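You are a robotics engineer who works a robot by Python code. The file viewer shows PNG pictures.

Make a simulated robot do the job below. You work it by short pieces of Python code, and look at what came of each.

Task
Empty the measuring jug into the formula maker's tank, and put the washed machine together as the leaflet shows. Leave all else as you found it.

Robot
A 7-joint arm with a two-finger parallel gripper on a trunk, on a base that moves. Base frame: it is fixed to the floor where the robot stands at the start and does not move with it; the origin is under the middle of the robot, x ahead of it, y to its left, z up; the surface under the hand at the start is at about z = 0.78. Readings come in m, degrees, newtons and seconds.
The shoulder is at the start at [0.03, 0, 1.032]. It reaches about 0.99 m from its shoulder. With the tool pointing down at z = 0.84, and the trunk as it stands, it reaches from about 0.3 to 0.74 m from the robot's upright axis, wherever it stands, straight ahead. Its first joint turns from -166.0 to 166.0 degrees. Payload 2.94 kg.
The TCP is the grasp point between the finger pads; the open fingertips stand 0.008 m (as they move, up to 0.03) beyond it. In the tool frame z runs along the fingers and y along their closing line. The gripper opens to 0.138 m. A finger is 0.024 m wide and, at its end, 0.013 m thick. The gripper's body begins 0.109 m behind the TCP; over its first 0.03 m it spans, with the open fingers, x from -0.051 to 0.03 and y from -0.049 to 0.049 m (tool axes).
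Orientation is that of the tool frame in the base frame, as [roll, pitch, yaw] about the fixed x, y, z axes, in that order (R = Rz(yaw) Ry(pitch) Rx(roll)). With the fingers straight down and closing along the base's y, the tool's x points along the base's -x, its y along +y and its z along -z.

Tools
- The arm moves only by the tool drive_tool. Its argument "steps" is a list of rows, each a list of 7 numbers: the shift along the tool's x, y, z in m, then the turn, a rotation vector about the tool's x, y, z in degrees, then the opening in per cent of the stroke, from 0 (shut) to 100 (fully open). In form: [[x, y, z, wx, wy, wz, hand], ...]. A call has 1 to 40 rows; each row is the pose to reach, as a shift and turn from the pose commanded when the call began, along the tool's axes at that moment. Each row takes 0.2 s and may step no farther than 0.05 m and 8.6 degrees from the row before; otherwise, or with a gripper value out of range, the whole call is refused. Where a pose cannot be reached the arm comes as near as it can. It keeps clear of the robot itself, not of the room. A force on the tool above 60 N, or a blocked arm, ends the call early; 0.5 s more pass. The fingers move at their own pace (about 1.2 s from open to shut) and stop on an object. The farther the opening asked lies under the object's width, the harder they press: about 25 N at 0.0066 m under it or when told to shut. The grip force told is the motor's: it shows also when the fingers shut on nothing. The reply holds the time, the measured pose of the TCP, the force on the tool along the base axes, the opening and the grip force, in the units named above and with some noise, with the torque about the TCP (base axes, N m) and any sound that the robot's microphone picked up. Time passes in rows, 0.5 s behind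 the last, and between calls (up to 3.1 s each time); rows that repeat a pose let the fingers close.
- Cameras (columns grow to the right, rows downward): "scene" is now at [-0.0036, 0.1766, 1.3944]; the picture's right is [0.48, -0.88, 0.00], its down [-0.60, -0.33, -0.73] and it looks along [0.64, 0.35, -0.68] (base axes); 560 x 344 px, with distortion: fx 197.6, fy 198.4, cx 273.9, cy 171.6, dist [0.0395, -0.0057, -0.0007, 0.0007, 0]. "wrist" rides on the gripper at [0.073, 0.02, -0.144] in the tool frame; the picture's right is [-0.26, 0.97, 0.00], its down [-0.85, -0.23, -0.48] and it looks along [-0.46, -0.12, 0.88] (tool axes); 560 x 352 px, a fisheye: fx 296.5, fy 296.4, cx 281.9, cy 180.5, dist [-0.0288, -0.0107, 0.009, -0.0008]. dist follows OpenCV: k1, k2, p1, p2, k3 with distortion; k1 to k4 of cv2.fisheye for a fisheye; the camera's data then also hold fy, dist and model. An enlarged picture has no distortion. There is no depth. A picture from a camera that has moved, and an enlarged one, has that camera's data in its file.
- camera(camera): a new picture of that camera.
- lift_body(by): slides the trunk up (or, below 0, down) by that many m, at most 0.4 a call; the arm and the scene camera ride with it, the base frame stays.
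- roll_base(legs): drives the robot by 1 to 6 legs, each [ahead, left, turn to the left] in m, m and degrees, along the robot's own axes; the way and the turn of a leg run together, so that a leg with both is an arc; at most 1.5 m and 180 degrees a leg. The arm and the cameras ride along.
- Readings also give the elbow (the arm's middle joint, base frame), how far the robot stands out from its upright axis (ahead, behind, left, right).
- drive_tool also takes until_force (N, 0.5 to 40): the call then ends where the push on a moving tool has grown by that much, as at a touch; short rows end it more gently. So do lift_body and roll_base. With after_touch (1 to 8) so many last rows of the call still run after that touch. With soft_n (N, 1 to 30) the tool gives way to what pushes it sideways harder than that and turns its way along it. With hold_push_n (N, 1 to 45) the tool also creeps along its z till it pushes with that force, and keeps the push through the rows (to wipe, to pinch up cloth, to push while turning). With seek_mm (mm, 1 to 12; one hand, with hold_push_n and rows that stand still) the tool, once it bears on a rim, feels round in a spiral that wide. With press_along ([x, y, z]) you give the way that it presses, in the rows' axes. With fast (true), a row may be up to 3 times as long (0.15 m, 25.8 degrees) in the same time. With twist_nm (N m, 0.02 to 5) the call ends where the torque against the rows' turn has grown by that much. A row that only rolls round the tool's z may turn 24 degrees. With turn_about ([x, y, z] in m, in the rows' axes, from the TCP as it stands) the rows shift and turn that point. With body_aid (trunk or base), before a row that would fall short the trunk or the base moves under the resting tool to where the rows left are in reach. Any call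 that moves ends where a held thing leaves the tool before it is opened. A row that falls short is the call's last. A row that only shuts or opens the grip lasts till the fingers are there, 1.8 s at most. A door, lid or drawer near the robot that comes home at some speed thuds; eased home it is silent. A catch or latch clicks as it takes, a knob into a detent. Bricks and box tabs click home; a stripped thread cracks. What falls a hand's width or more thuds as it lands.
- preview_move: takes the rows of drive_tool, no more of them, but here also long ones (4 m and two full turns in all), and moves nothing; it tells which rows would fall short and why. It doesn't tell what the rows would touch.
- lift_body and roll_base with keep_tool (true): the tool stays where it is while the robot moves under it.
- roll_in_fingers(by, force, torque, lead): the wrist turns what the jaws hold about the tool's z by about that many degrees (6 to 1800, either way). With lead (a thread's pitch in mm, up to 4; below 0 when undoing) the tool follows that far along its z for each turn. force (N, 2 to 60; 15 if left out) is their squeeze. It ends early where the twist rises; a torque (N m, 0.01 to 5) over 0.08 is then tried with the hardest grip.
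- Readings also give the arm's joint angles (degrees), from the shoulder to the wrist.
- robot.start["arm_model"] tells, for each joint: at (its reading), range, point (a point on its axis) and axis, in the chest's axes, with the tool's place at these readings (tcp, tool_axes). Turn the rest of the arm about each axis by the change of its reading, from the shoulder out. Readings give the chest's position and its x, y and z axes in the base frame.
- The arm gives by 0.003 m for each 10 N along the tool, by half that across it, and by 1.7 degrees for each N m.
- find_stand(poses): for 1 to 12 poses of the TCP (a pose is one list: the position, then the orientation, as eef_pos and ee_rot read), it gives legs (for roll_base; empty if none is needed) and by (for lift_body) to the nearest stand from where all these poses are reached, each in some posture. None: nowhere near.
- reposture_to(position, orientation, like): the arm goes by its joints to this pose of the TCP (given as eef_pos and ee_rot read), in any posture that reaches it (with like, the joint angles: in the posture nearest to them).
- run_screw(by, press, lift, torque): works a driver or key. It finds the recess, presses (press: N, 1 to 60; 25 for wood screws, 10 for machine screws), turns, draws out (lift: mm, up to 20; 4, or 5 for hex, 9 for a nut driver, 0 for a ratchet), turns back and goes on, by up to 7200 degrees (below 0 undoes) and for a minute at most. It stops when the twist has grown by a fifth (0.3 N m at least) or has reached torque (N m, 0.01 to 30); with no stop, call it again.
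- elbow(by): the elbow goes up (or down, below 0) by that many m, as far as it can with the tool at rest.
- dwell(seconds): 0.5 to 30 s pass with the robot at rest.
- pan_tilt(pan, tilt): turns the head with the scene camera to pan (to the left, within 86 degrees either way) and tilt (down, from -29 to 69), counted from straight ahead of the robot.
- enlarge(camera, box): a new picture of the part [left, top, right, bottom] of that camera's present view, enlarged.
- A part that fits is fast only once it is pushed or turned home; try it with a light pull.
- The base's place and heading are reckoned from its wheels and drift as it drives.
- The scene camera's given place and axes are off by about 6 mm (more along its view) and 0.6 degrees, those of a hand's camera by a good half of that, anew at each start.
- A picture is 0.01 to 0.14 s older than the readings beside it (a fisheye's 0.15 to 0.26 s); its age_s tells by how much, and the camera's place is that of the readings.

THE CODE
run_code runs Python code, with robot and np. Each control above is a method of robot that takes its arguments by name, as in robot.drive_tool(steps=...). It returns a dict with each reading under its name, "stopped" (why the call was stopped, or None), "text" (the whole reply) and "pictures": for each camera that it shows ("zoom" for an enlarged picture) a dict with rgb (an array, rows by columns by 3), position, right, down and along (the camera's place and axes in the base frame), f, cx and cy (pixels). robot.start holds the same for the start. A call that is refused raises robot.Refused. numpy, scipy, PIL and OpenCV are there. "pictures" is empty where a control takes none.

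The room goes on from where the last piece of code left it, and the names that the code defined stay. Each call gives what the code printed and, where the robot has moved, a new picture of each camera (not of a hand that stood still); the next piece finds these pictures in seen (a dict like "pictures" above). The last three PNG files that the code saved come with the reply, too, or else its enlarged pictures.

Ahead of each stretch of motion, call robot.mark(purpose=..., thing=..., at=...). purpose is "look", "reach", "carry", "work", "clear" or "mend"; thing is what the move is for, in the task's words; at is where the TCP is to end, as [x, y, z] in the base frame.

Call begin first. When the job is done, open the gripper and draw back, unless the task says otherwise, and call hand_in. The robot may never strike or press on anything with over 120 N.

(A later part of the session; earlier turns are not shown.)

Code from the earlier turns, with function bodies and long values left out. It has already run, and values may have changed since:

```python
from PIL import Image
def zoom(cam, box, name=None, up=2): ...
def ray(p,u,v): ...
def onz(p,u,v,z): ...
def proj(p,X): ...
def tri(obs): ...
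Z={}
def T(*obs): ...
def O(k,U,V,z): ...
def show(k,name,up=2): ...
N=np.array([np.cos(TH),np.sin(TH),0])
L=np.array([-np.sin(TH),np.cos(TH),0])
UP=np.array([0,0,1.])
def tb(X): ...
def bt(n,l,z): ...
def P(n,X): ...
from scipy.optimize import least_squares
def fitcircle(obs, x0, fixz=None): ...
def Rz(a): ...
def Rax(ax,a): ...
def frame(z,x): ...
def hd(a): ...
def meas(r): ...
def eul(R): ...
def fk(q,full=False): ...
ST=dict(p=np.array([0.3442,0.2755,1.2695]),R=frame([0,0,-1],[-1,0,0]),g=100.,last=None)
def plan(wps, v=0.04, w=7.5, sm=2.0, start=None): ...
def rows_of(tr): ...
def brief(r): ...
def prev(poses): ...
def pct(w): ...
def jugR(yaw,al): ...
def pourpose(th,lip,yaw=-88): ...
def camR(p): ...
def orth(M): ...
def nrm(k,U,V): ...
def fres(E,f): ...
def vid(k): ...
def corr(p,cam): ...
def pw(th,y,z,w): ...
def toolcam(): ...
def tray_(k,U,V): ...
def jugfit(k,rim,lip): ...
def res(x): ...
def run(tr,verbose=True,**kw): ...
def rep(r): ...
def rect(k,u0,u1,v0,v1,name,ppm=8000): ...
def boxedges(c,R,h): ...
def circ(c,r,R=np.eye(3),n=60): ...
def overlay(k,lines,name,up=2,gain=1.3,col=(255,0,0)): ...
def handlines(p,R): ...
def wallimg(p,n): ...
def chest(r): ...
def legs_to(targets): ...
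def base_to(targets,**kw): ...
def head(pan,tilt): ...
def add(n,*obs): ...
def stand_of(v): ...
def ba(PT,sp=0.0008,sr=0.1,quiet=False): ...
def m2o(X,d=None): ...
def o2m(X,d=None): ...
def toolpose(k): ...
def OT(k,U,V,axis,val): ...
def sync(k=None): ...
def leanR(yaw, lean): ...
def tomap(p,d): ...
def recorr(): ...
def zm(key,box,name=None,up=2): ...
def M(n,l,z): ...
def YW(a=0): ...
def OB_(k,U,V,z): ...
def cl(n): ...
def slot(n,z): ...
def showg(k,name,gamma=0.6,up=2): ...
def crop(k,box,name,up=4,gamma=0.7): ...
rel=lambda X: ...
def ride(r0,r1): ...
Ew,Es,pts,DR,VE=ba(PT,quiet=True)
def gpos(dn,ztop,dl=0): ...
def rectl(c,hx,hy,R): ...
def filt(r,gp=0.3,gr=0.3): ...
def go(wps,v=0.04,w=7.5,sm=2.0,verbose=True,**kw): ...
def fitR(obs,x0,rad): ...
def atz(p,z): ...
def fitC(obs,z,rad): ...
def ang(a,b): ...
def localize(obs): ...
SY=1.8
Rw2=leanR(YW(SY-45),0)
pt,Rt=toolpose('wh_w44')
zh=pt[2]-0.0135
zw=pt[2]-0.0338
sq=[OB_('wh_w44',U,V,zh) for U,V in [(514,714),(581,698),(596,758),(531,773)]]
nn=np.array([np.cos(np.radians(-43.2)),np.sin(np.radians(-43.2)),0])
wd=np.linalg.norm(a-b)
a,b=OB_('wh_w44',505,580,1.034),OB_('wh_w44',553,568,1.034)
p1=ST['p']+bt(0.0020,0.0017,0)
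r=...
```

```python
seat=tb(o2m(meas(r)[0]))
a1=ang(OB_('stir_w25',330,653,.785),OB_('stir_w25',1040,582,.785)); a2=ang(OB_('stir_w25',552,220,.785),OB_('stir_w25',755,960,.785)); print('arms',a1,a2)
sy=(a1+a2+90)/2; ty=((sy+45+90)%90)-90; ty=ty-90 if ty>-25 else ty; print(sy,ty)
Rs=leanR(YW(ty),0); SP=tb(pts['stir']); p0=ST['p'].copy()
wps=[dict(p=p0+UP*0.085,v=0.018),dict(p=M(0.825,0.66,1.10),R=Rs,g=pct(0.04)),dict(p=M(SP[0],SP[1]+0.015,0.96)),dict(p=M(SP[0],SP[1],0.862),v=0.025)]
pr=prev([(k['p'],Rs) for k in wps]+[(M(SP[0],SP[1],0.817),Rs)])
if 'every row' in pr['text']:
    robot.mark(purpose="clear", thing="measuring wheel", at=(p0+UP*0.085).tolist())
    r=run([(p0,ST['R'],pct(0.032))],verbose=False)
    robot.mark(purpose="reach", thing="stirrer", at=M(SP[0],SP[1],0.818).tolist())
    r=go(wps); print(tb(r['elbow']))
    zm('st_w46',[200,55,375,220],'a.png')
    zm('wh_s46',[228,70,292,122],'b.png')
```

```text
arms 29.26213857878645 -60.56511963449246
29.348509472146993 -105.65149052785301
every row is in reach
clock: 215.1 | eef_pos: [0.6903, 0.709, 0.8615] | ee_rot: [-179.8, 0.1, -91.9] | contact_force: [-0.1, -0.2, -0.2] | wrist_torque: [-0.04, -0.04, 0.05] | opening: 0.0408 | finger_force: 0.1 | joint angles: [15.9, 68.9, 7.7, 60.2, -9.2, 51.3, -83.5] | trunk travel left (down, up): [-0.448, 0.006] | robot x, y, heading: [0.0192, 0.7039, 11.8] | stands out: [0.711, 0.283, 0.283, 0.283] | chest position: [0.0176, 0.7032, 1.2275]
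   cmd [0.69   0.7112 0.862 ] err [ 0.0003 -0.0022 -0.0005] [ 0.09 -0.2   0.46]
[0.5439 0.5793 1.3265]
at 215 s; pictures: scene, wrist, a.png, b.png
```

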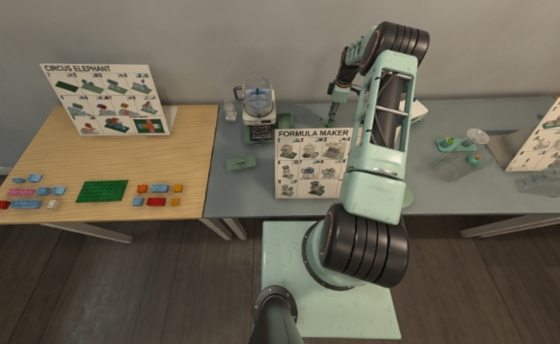

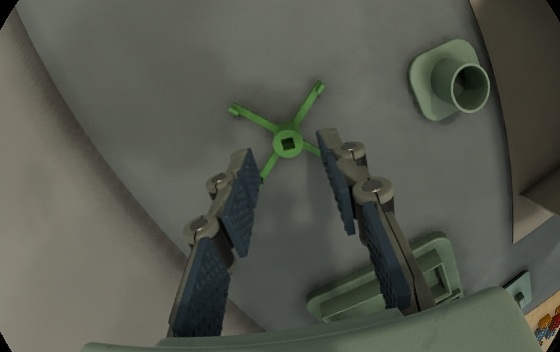

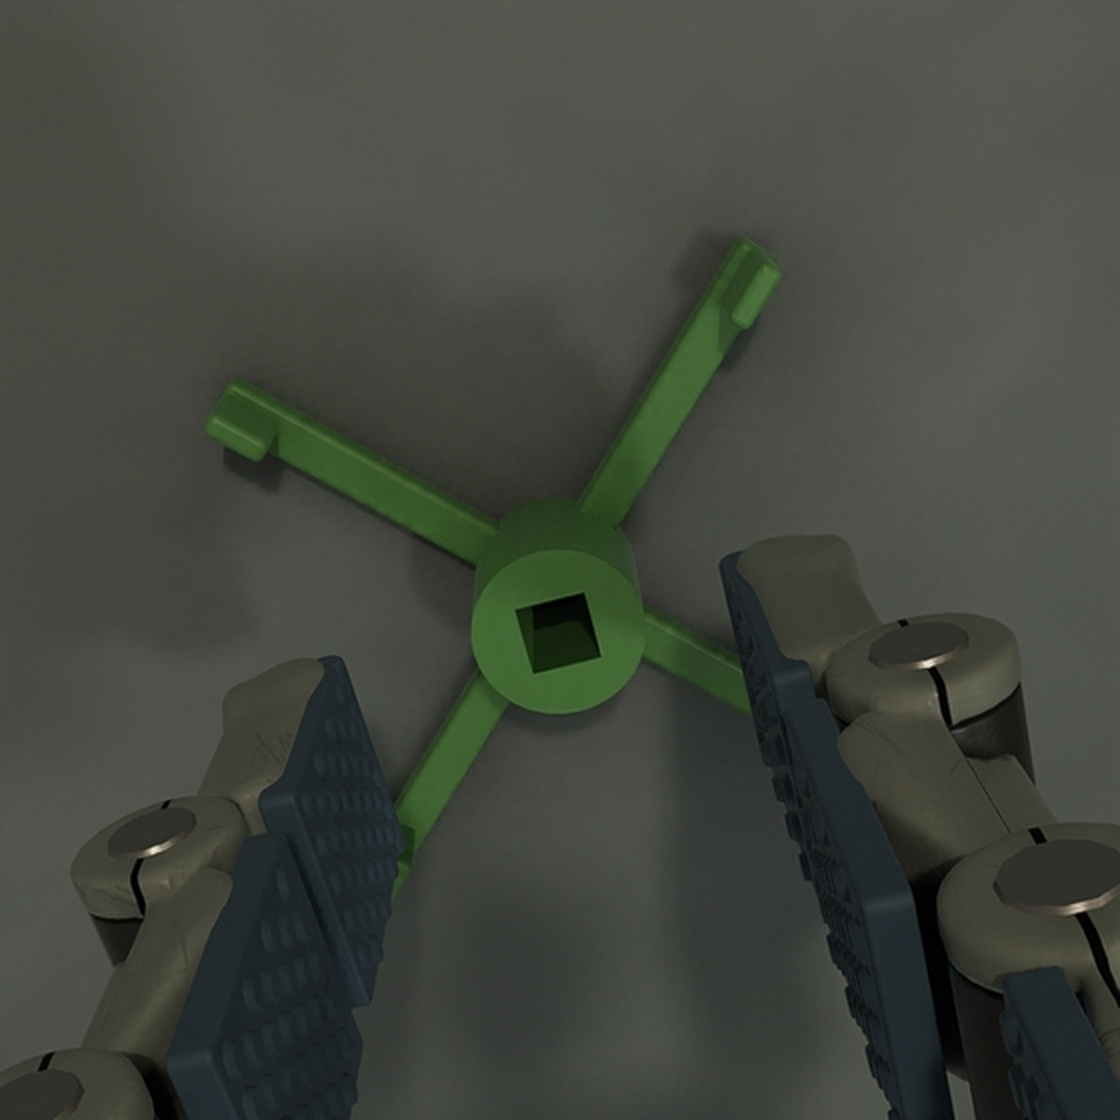

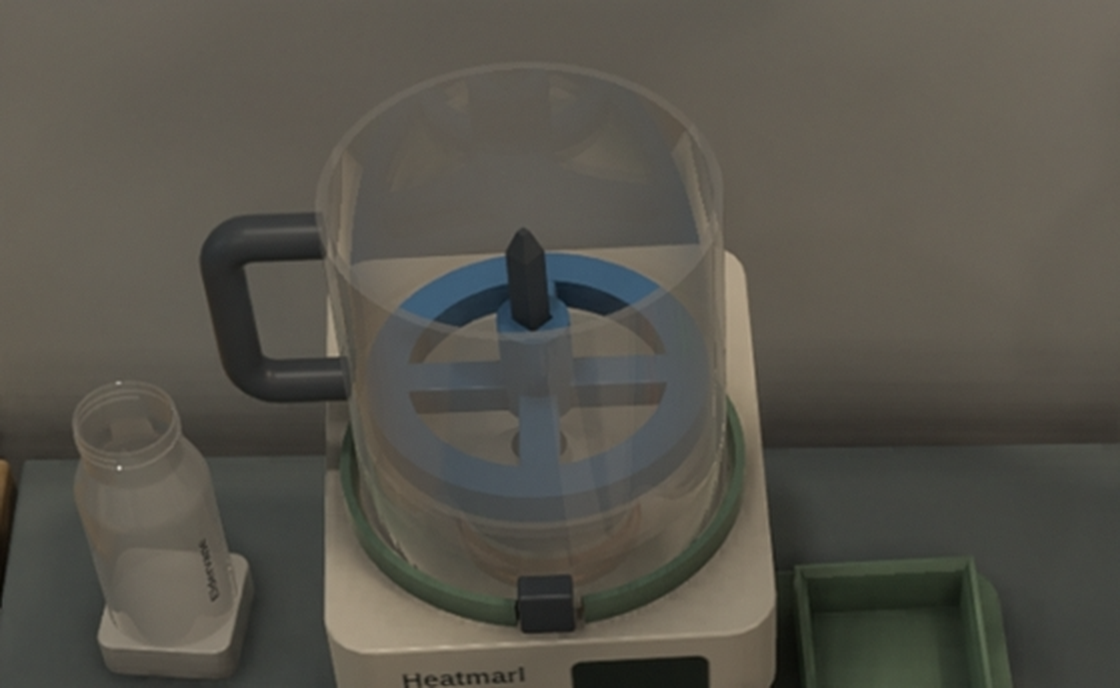

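```python
hb=O('st_w46',558,633,0.8024); print(tb(hb))
ps=m2o([hb[0],hb[1],0.8185])-0.4*(toolpose('st_w46')[0]-ST['p'])
r=run(plan([dict(p=ps,R=Rs,v=0.012)],sm=1.5)+[(ps,Rs,pct(0.013))])
zm('st_w47',[180,35,395,240],'c.png',1)
if 0.018<r['opening']<0.026:
    robot.mark(purpose="carry", thing="stirrer", at=M(0.807,0.859,1.05).tolist())
    r=go([dict(p=ps+UP*0.05,v=0.02),dict(p=M(0.83,0.56,1.03)),dict(p=M(0.82,0.70,1.125),R=Rw2),dict(p=M(0.8068,0.8593,1.125),v=0.028),dict(p=M(0.8068,0.8593,1.097),v=0.01)])
    zm('st_w48',[180,35,395,240]); showg('st_w48','a.png',0.8)
    zm('st_s48',[228,66,292,118],'b.png')
```

```text
[0.8351 0.5245 0.8024]
clock: 217.3 | eef_pos: [0.6908, 0.7115, 0.8176] | ee_rot: [180.0, -0.1, -92.4] | contact_force: [0.7, -0.2, 0.1] | wrist_torque: [-0.01, -0.01, 0.0] | opening: 0.0216 | finger_force: 20.6 | joint angles: [15.3, 74.3, 7.4, 56.8, -9.4, 49.4, -82.9] | trunk travel left (down, up): [-0.448, 0.006] | robot x, y, heading: [0.0192, 0.7039, 11.8] | stands out: [0.712, 0.283, 0.283, 0.283] | chest position: [0.0177, 0.7033, 1.2275]
   cmd [0.6904 0.7129 0.8185] err [ 0.0004 -0.0014 -0.0009] [-0.1   0.   -0.04]
clock: 223.0 | eef_pos: [0.5867, 1.0299, 1.0957] | ee_rot: [179.9, -0.1, -29.7] | contact_force: [0.5, -0.1, -0.7] | wrist_torque: [0.03, -0.01, 0.01] | opening: 0.0216 | finger_force: 20.2 | joint angles: [-6.4, 48.5, 24.4, 62.8, -19.2, 72.4, -109.2] | trunk travel left (down, up): [-0.448, 0.006] | robot x, y, heading: [0.0192, 0.7039, 11.8] | stands out: [0.683, 0.283, 0.283, 0.283] | chest position: [0.0177, 0.7033, 1.2275]
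   cmd [0.5858 1.0313 1.097 ] err [ 0.0009 -0.0014 -0.0013] [-0.14 -0.04  0.21]
at 223 s; pictures: scene, wrist, c.png, a.png, b.png
```

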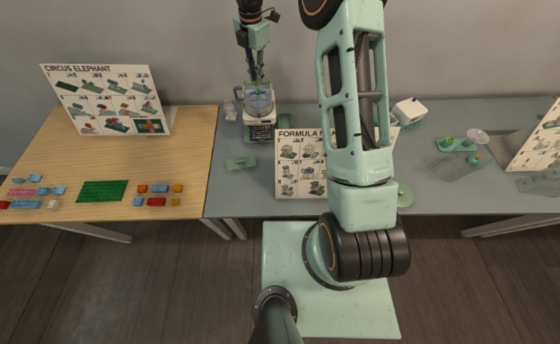

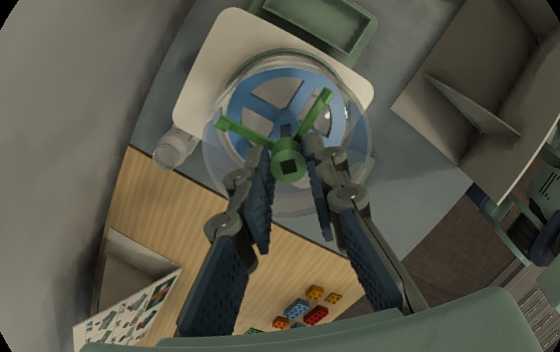

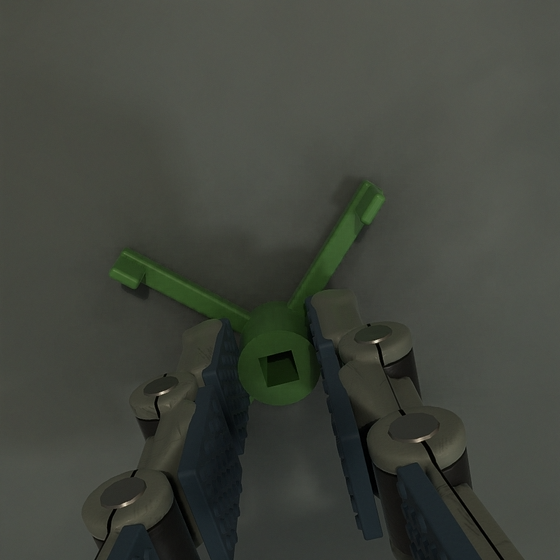

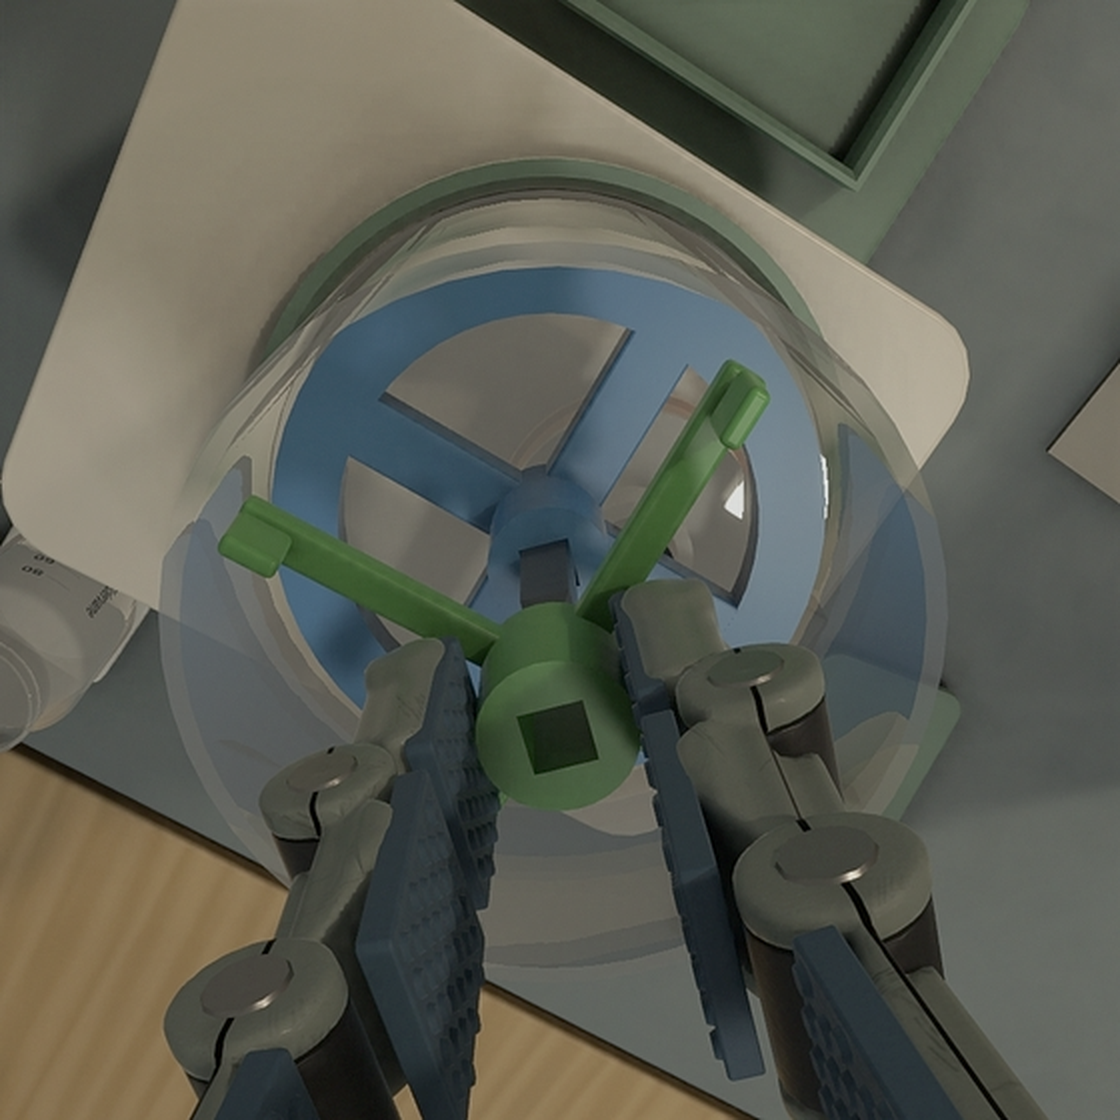

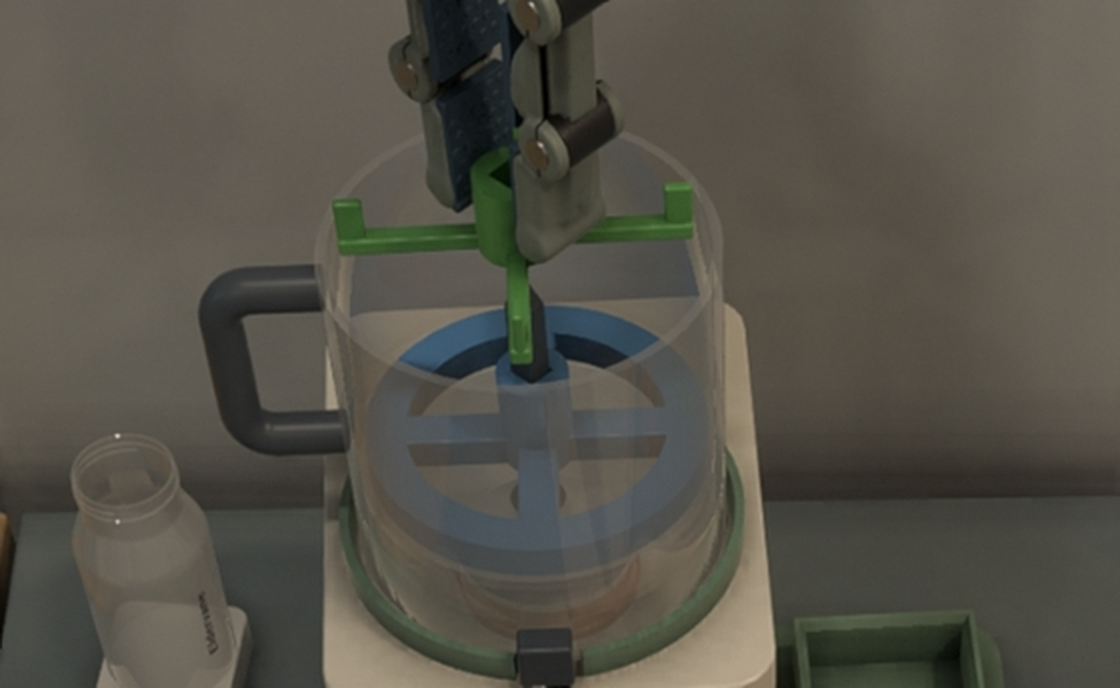

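```python
pt,Rt=toolpose('st_w48'); zh=pt[2]-0.0148
sq=[OB_('st_w48',U,V,zh) for U,V in [(517,717),(583,701),(599,759),(535,774)]]; hs=np.mean(sq,0); print('hub',hs,ang(sq[0],sq[2]),'tcp',tb(o2m(pt)))
wc=(OB_('st_w48',518,551,1.013)+OB_('st_w48',579,584,1.013))/2; print('wheel hub',wc,ang(OB_('st_w48',518,551,1.013),OB_('st_w48',579,584,1.013)))
rw=fitC([('st_w48',[(160,630),(947,620),(560,969),(200,790),(905,790)])],1.0545,.0578); print('rim',rw)
print('stirrer s',(OB_('st_s48',339,254,zh-0.0215)+OB_('st_s48',693,237,zh-0.0215))/2+[0.003,0,0])
d=(wc+rw[0])/2-hs; d[2]=0; print(d)
if np.linalg.norm(d)<0.003:
    p1=ST['p']+bt(*d)*0.7
    r=go([dict(p=atz(p1,1.090),v=0.004),dict(p=atz(p1,1.058),v=0.003),dict(p=atz(p1,1.038),v=0.002)],sm=0,until_force=12)
    print(tb(o2m(meas(r)[0])))
    zm('st_s49',[238,75,282,111],'b.png')
```

```text
hub [0.8055 0.859  1.0815] 2.628174865787831 tcp [0.8061 0.8586 1.0963]
wheel hub [0.8064 0.8586 1.013 ] 2.793827496710613
rim (array([0.8062, 0.8585, 1.0545]), 0.00123)
stirrer s [0.8048 0.8589 1.06  ]
[ 0.0008 -0.0005  0.    ]
clock: 227.8 | eef_pos: [0.5861, 1.0309, 1.0496] | ee_rot: [-179.9, -0.2, -29.7] | contact_force: [0.7, 0.9, 3.4] | wrist_torque: [0.01, -0.02, 0.0] | opening: 0.0216 | finger_force: 19.9 | joint angles: [-6.4, 51.0, 23.7, 65.9, -20.1, 66.7, -108.4] | trunk travel left (down, up): [-0.448, 0.006] | robot x, y, heading: [0.0192, 0.7039, 11.8] | stands out: [0.683, 0.283, 0.283, 0.283] | chest position: [0.0174, 0.7032, 1.2274] | stopped in row 21: the force on the tool changed by as much as was asked; the commanded pose now lies on the row's line, as far along as the tool got
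   cmd [0.5867 1.0308 1.0496] err [-0.0006  0.0001  0.    ] [ 0.02 -0.21  0.15]
[0.807  0.8588 1.0496]
at 228 s; pictures: scene, wrist, b.png
```

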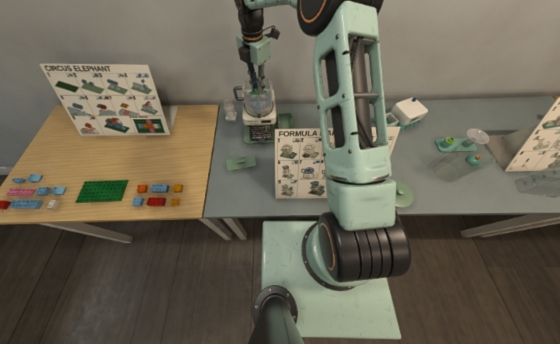

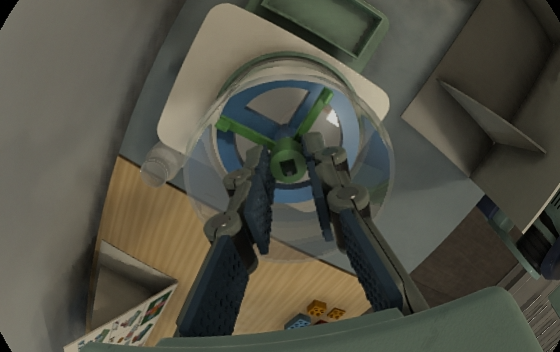

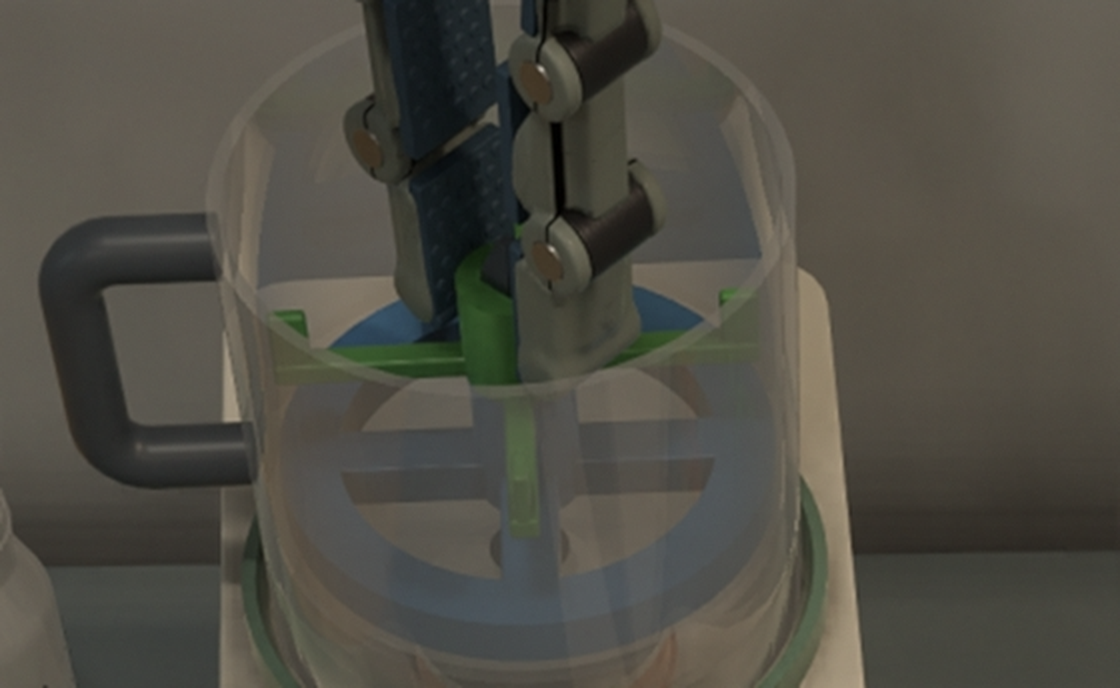

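```python
ld=[('lid_w0',[(105,645),(430,311),(683,565),(355,902),(190,422),(620,390),(600,780),(165,810)]),('cap_w7',[(675,600),(865,449),(1031,580),(845,736)]),('b_w8',[(826,495),(940,417),(1042,488),(925,571)]),('pour_w5',[(615,278),(781,225),(660,299),(700,212)])]
xl,e=fitcircle(ld,[.385,.39,.79,.058]); print('lid',tb(xl[:3]),xl[3],e)
kn=[('lid_w0',[(350,655),(430,577),(493,638),(412,722)]),('cap_w7',[(818,642),(903,642),(860,677),(860,609)]),('b_w8',[(917,529),(966,529),(941,550)])]
xk,e=fitcircle(kn,[.385,.39,.81,.014]); print('knob',tb(xk[:3]),xk[3],e)
cc=[circ([xl[0],xl[1],z],rr) for z,rr in [(xl[2],xl[3]),(xk[2],xk[3]),(0.795,0.011),(0.805,0.011)]]
overlay('pour_w5',cc,'a.png',up=6); im=Image.open('a.png').crop((1750,520,2450,1000)); im.resize((1050,720)).save('a.png')
zm('lid_s49',[378,172,426,210],'b.png')
```

```text
lid [0.4602 0.2867 0.7887] 0.060684711907125405 0.00187
knob [0.4604 0.2866 0.8128] 0.013895885141427596 0.00026
at 228 s; pictures: a.png, b.png
```

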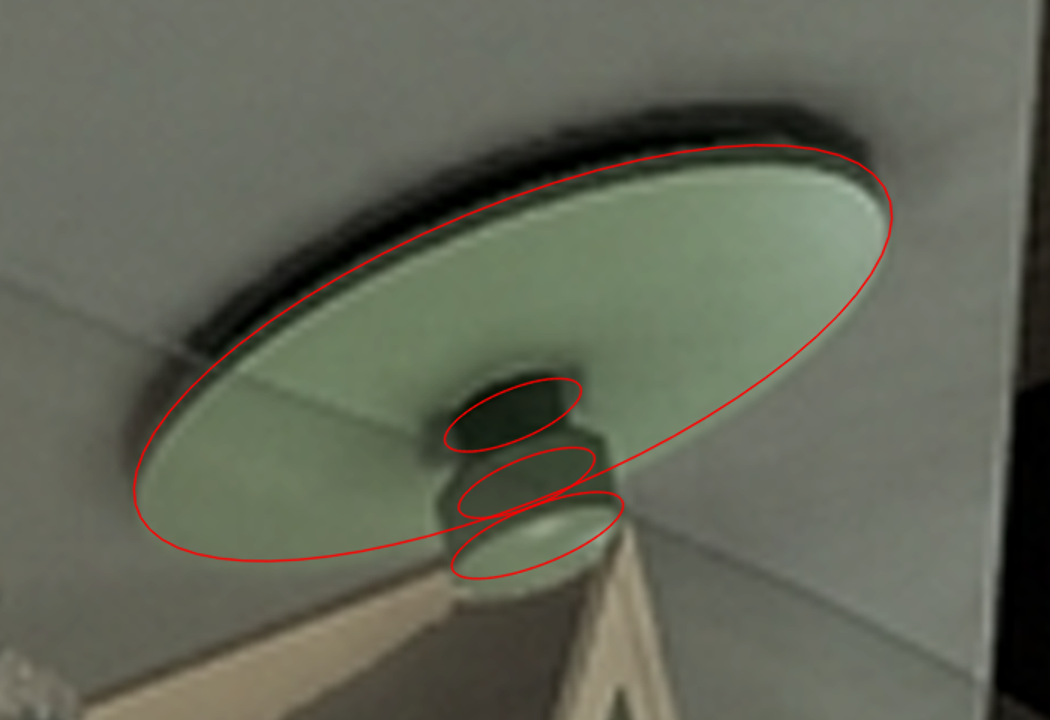

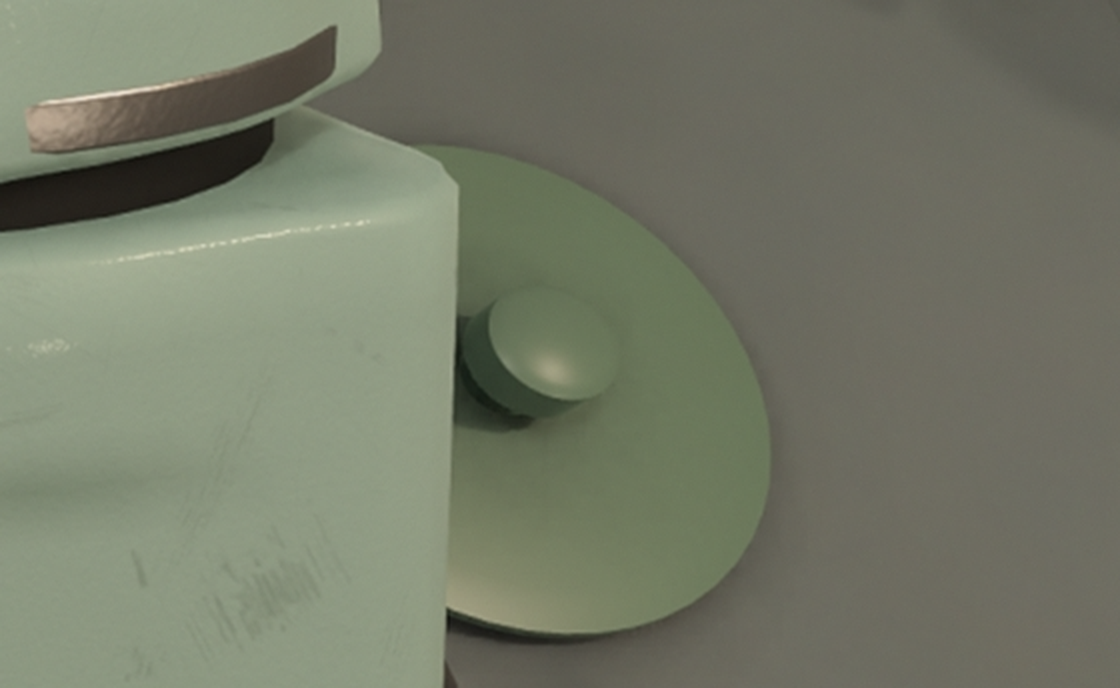

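```python
LI=np.array([0.4603,0.2867]); Rl=leanR(YW(-100),0); p0=ST['p'].copy()
wps=[dict(p=p0+UP*0.07,v=0.018),dict(p=M(0.70,0.56,1.135),R=leanR(YW(-70),0),g=pct(0.048),v=0.045),dict(p=M(0.49,0.295,1.10),R=Rl,v=0.045),dict(p=M(LI[0],LI[1]-0.005,0.96)),dict(p=M(LI[0],LI[1],0.872),v=0.025)]
pr=prev([(k['p'],k.get('R',Rl) if i else ST['R']) for i,k in enumerate(wps)]+[(M(LI[0],LI[1],0.827),Rl)])
if 'every row' in pr['text']:
    robot.mark(purpose="clear", thing="stirrer", at=(p0+UP*0.07).tolist())
    r=run([(p0,ST['R'],pct(0.032))],verbose=False)
    robot.mark(purpose="reach", thing="powder container lid", at=M(LI[0],LI[1],0.827).tolist())
    r=go(wps); print(tb(r['elbow']))
    zm('li_w50',[190,45,385,225],'a.png')
    zm('st_s50',[228,70,292,122],'b.png')
```

```text
every row is in reach
clock: 234.3 | eef_pos: [0.3809, 0.3925, 0.8755] | ee_rot: [179.9, 0.0, -86.9] | contact_force: [0.1, 0.6, 0.1] | wrist_torque: [-0.01, 0.01, 0.01] | opening: 0.0472 | finger_force: 0.0 | joint angles: [57.5, 46.4, 2.4, 109.4, -4.4, 24.5, -133.1] | trunk travel left (down, up): [-0.448, 0.006] | robot x, y, heading: [0.0192, 0.7039, 11.8] | stands out: [0.342, 0.283, 0.283, 0.472] | chest position: [0.0176, 0.7033, 1.2275]
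   cmd [0.3802 0.3944 0.872 ] err [ 0.0007 -0.0019  0.0035] [-0.01  0.1  -0.19]
[0.3572 0.4346 1.4481]
at 234 s; pictures: scene, wrist, a.png, b.png
```

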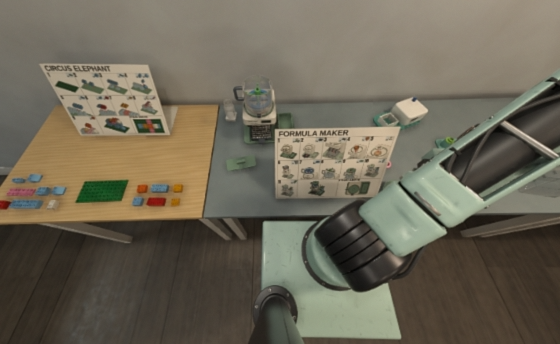

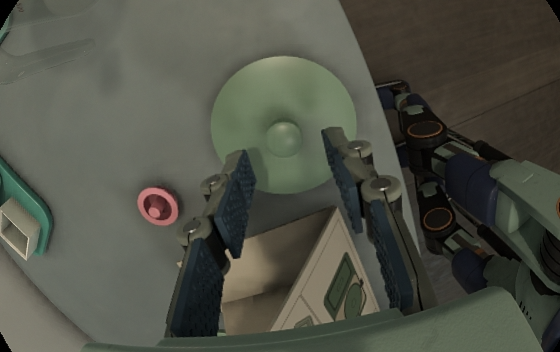

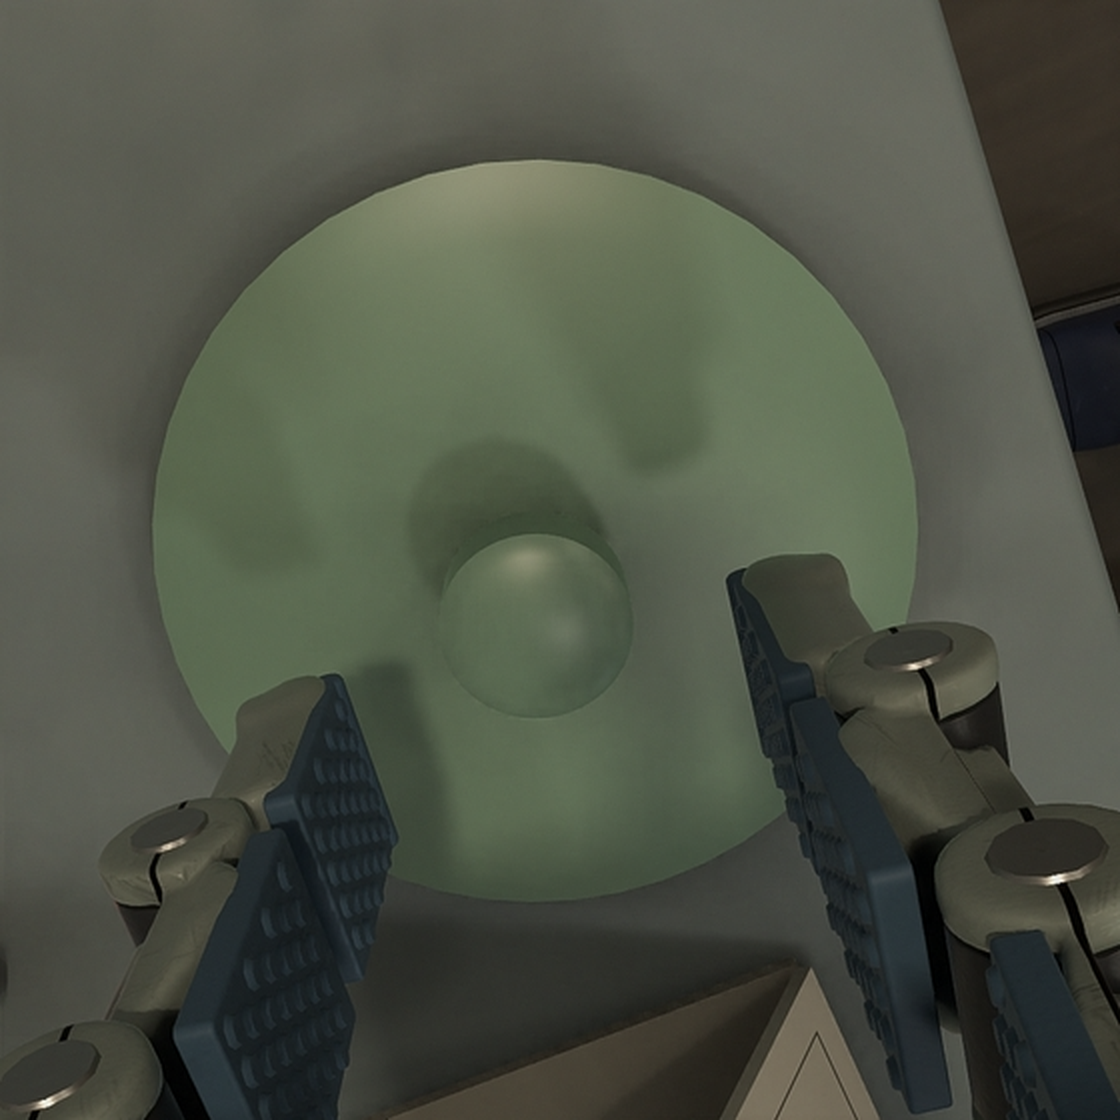

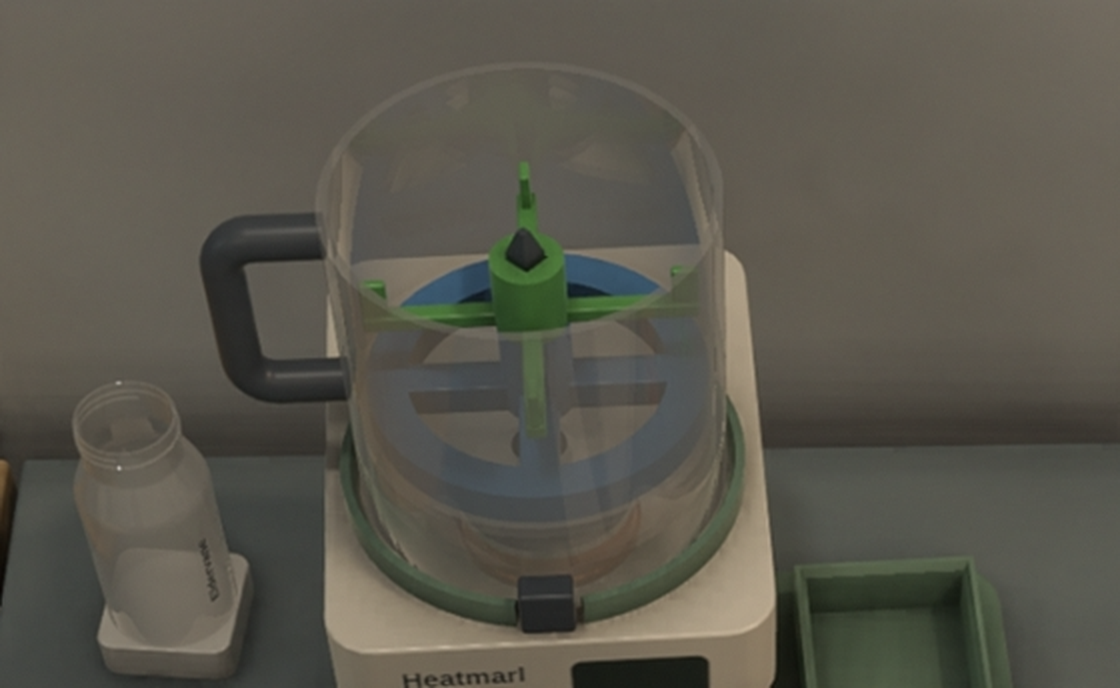

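```python
xl,e=fitcircle([('li_w50',[(152,525),(535,159),(918,520),(540,902),(265,267),(805,267)])],[.38,.39,.79,.06],0.790); print(tb(xl[:3]),xl[3],e,'knob',OB_('li_w50',536,626,.814))
pl=m2o([xl[0],xl[1],0.8275])-0.6*(toolpose('li_w50')[0]-ST['p'])
r=run(plan([dict(p=pl,R=Rl,v=0.012)],sm=1.5)+[(pl,Rl,pct(0.018))]); filt(r)
zl=meas(r)[0][2]
zm('li_w51',[170,25,405,250],'c.png',1)
if 0.024<r['opening']<0.031:
    robot.mark(purpose="carry", thing="powder container lid", at=M(0.807,0.859,1.095).tolist())
    r=go([dict(p=pl+UP*0.05-L*0.003,v=0.02),dict(p=M(0.465,0.277,1.06)),dict(p=M(0.50,0.34,1.14)),dict(p=M(0.74,0.66,1.145),R=leanR(YW(-55),0),v=0.045),dict(p=M(0.807,0.859,1.14),R=Rw2,v=0.032),dict(p=M(0.807,0.859,1.112),v=0.01)])
    zm('li_w52',[170,25,405,250]); showg('li_w52','a.png',0.8)
    zm('li_s52',[228,64,292,116],'b.png')
```

```text
[0.4627 0.2859 0.79  ] 0.059919739555803736 3e-05 knob [0.4624 0.2856 0.814 ]
clock: 236.5 | eef_pos: [0.3832, 0.3949, 0.8284] | ee_rot: [179.9, 0.1, -86.9] | contact_force: [0.4, 1.5, 0.6] | wrist_torque: [-0.01, 0.0, 0.03] | opening: 0.0279 | finger_force: 23.5 | joint angles: [56.9, 53.0, 2.1, 107.0, -5.1, 20.3, -132.1] | trunk travel left (down, up): [-0.448, 0.006] | robot x, y, heading: [0.0192, 0.7039, 11.8] | stands out: [0.345, 0.283, 0.283, 0.471] | chest position: [0.0176, 0.7033, 1.2275]
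   cmd [0.3829 0.3946 0.8259] err [0.0003 0.0003 0.0025] [ 0.09  0.11 -0.19]
clock: 243.2 | eef_pos: [0.5844, 1.0327, 1.1085] | ee_rot: [179.9, 0.0, -29.8] | contact_force: [-0.7, -0.5, 0.0] | wrist_torque: [-0.02, 0.0, 0.0] | opening: 0.0279 | finger_force: 22.4 | joint angles: [-5.6, 47.9, 26.6, 62.0, -20.4, 74.3, -108.3] | trunk travel left (down, up): [-0.448, 0.006] | robot x, y, heading: [0.0192, 0.7039, 11.8] | stands out: [0.681, 0.283, 0.283, 0.283] | chest position: [0.0177, 0.7033, 1.2273]
   cmd [0.5861 1.0311 1.112 ] err [-0.0017  0.0016 -0.0035] [-0.09  0.05  0.11]
at 243 s; pictures: scene, wrist, c.png, a.png, b.png
```

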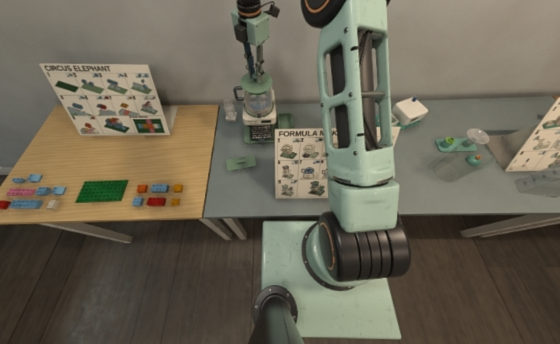

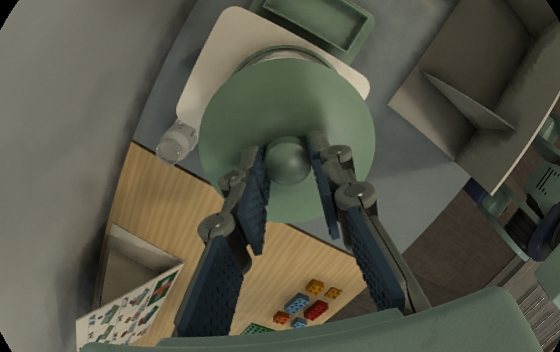

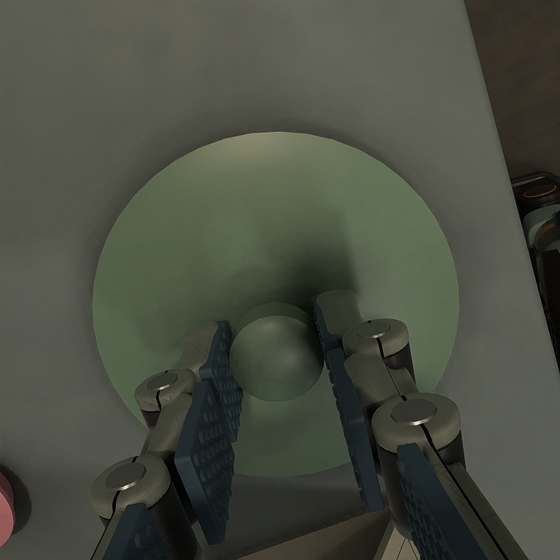

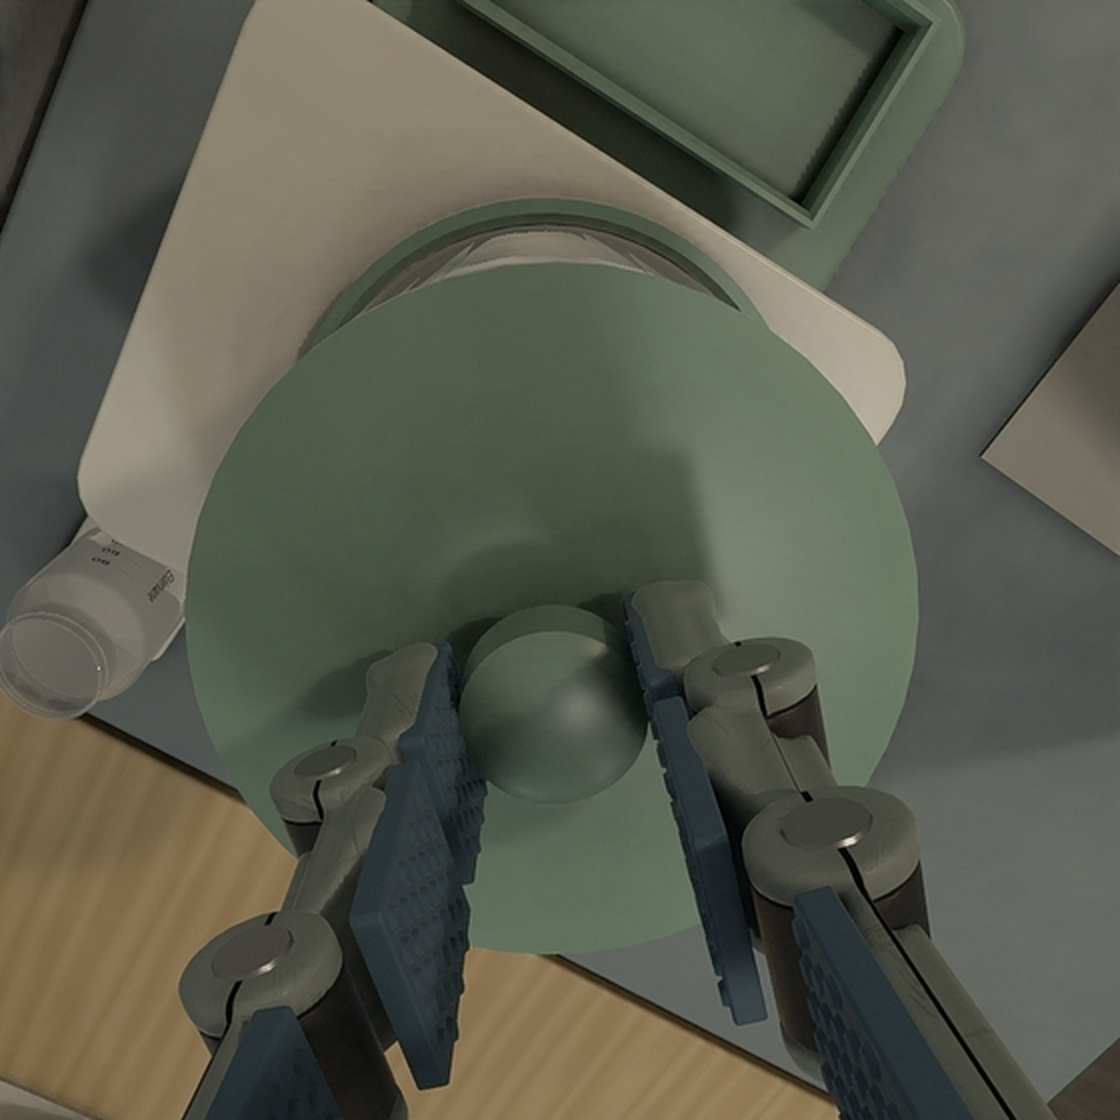

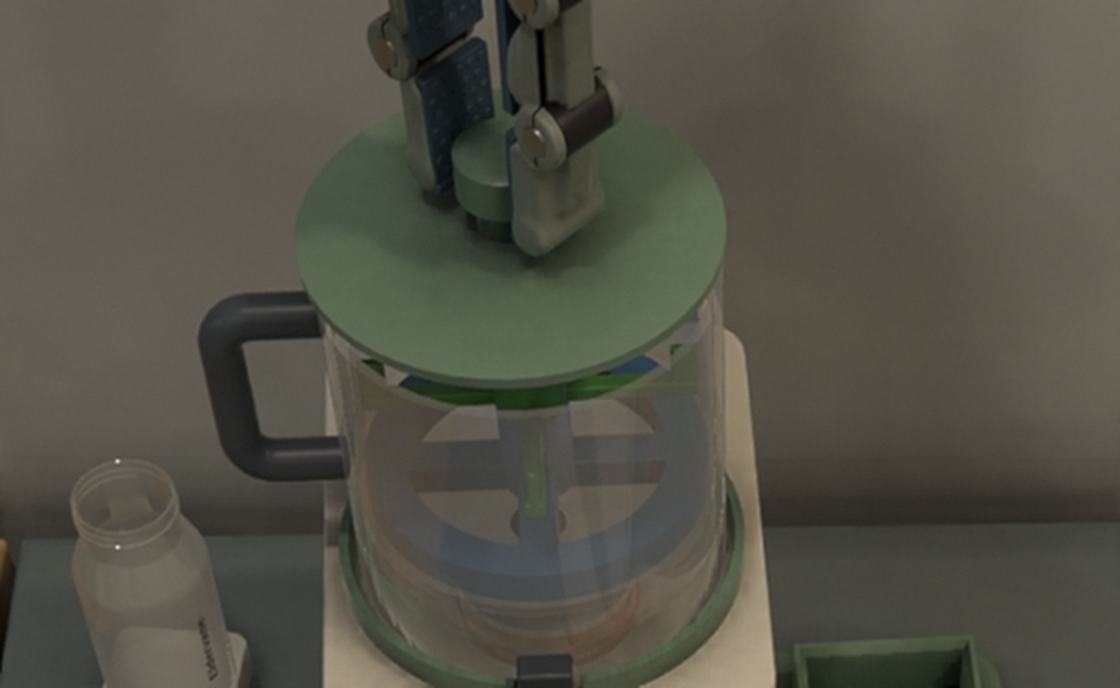

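```python
pt,Rt=toolpose('li_w52'); zd=pt[2]-0.0384
a=fitC([('li_w52',[(186,610),(552,263),(919,600),(552,954),(295,364),(808,358)])],zd,.0599); b=fitC([('li_w52',[(530,198),(430,218),(345,282),(300,353),(630,218),(715,270),(768,325)])],.959,.0644)
c_=fitC([('li_s52',[(295,240),(727,228),(515,381),(355,335),(675,325),(385,121),(640,115)])],zd,.0599)
print('lid w',a,'ring w',b,'lid s',c_,'tcp',tb(o2m(pt)))
d=((b[0]-a[0])+(np.array([0.8072,0.8585,0])-c_[0]))/2; d[2]=0; print(d)
if np.linalg.norm(d)<0.005:
    p1=ST['p']+bt(*d)*0.75
    r=go([dict(p=p1-UP*0.003,v=0.002),dict(p=p1-UP*0.030,v=0.002)],sm=0,until_force=18)
    print(tb(o2m(meas(r)[0])))
    zm('li_s53',[236,70,282,104],'b.png')
```

```text
lid w (array([0.8046, 0.8594, 1.0719]), 0.00036) ring w (array([0.8064, 0.86  , 0.959 ]), 0.0006) lid s (array([0.8041, 0.8592, 1.0719]), 0.00054) tcp [0.8043 0.8598 1.1103]
[ 0.0024 -0.      0.    ]
clock: 246.1 | eef_pos: [0.5859, 1.0335, 1.1] | ee_rot: [-179.4, -0.2, -29.8] | contact_force: [-1.4, -0.3, 3.2] | wrist_torque: [0.02, -0.1, 0.04] | opening: 0.0279 | finger_force: 22.9 | joint angles: [-5.3, 48.3, 26.6, 63.0, -20.5, 72.3, -108.4] | trunk travel left (down, up): [-0.448, 0.006] | robot x, y, heading: [0.0192, 0.7039, 11.8] | stands out: [0.682, 0.283, 0.283, 0.283] | chest position: [0.0172, 0.7031, 1.2271] | stopped in row 12: the force on the tool changed by as much as was asked; the commanded pose now lies on the row's line, as far along as the tool got
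   cmd [0.5874 1.0319 1.1   ] err [-0.0015  0.0016  0.    ] [ 0.44 -0.48  0.08]
[0.8074 0.8614 1.1   ]
at 246 s; pictures: scene, wrist, b.png
```

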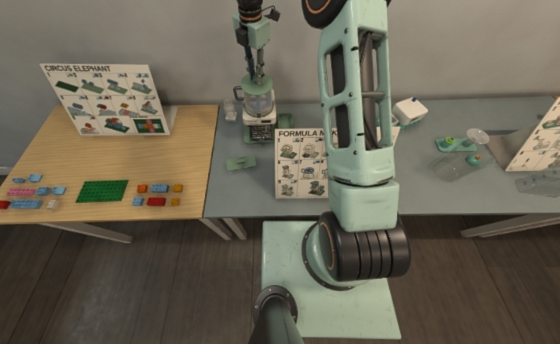

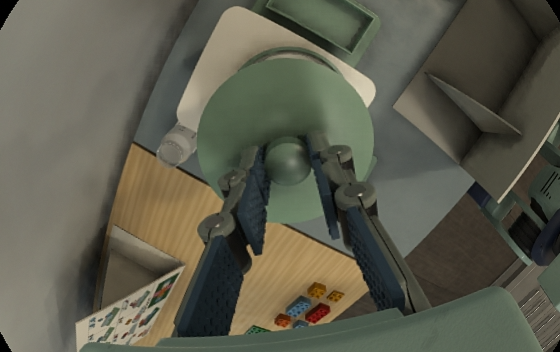

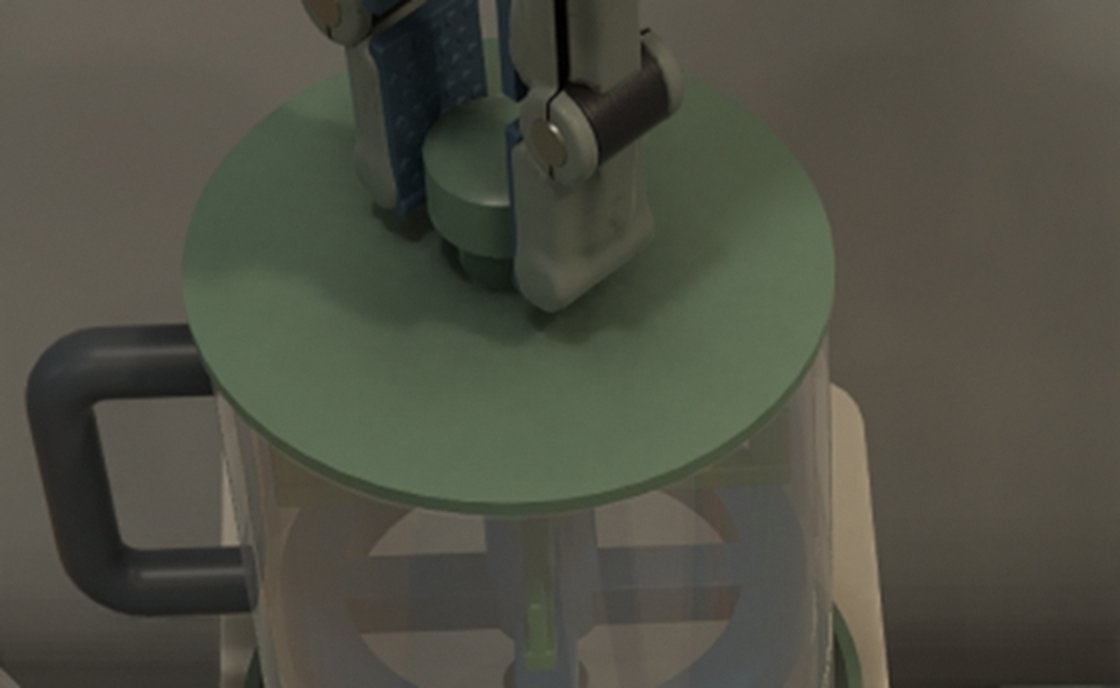

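```python
zm('li_w53',[170,25,405,250])
def edgepts(k,X,win=6,chan=None):
    # refine projected closed curve X (n x 3) to nearest strong edge; returns 2x pixel coords and strength
    from scipy.ndimage import map_coordinates,gaussian_filter
    im=gaussian_filter(Z[k]['rgb'].astype(float),(0.7,0.7,0)); uv=proj(Z[k],X); t=np.gradient(uv,axis=0); nn=np.c_[t[:,1],-t[:,0]]; nn/=np.linalg.norm(nn,axis=1)[:,None]
    s=np.arange(-win,win+0.01,0.25); out=[]
    for p,n_ in zip(uv,nn):
        q=p+s[:,None]*n_-0.5; v=np.stack([map_coordinates(im[...,c],[q[:,1],q[:,0]],order=1) for c in range(3)],1)
        g=np.linalg.norm(np.gradient(v,axis=0),axis=1) if chan is None else np.abs(np.gradient(v@np.array(chan)))
        i=g.argmax(); out.append([*(2*(p+s[i]*n_)),g[i]])
    return np.array(out)
def fit3(obs,x0,rad):
    rs=[(ray(Z[k],U/2,V/2)) for k,pp in obs for U,V in pp]
    def res(x):
        n_=UP+x[3]*N+x[4]*L; return [np.linalg.norm(o+d*((x[:3]-o)@n_)/(d@n_)-x[:3])-rad for o,d in rs]
    s=least_squares(res,np.r_[x0,0,0],loss='cauchy',f_scale=0.0002); return tb(s.x[:3]),np.degrees(s.x[3:]),np.median(np.abs(s.fun))
def lidpose(ks,c0):
    obs=[(k,edgepts(k,circ(c0,0.0599,n=120),12,[-1,2,-1])[:,:2]) for k in ks]
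    print('both',fit3(obs,c0,0.0599))
    for o in obs: print(o[0],fit3([o],c0,0.0599))
lidpose(['li_w52','li_s52'],bt(0.8044,0.8593,1.0719))
lidpose(['li_w53','li_s53'],bt(0.807,0.861,1.061))
overlay('li_w53',[circ(bt(0.8064,0.8595,1.0575),0.0599)],'a.png')
overlay('li_s53',[circ(bt(0.8072,0.8585,1.0575),0.0599),circ(bt(0.8072,0.8585,1.0545),0.0578)],'b.png')
```

```text
both (array([0.8041, 0.8596, 1.071 ]), array([-1.6449, -0.211 ]), np.float64(0.00028171964992511))
li_w52 (array([0.8045, 0.8597, 1.0706]), array([ 0.0156, -0.1326]), np.float64(0.0001003251182045764))
li_s52 (array([0.8056, 0.8597, 1.0698]), array([-2.0228, -0.1224]), np.float64(0.0002760089013002995))
both (array([0.8074, 0.8596, 1.0613]), array([-3.9349, -1.4744]), np.float64(0.0002769737920129689))
li_w53 (array([0.8077, 0.8598, 1.0607]), array([-2.2763, -1.303 ]), np.float64(0.00012429490537498727))
li_s53 (array([0.8064, 0.8595, 1.0621]), array([-3.9117, -1.4448]), np.float64(0.0001874382889596668))
at 246 s; pictures: a.png, b.png
```

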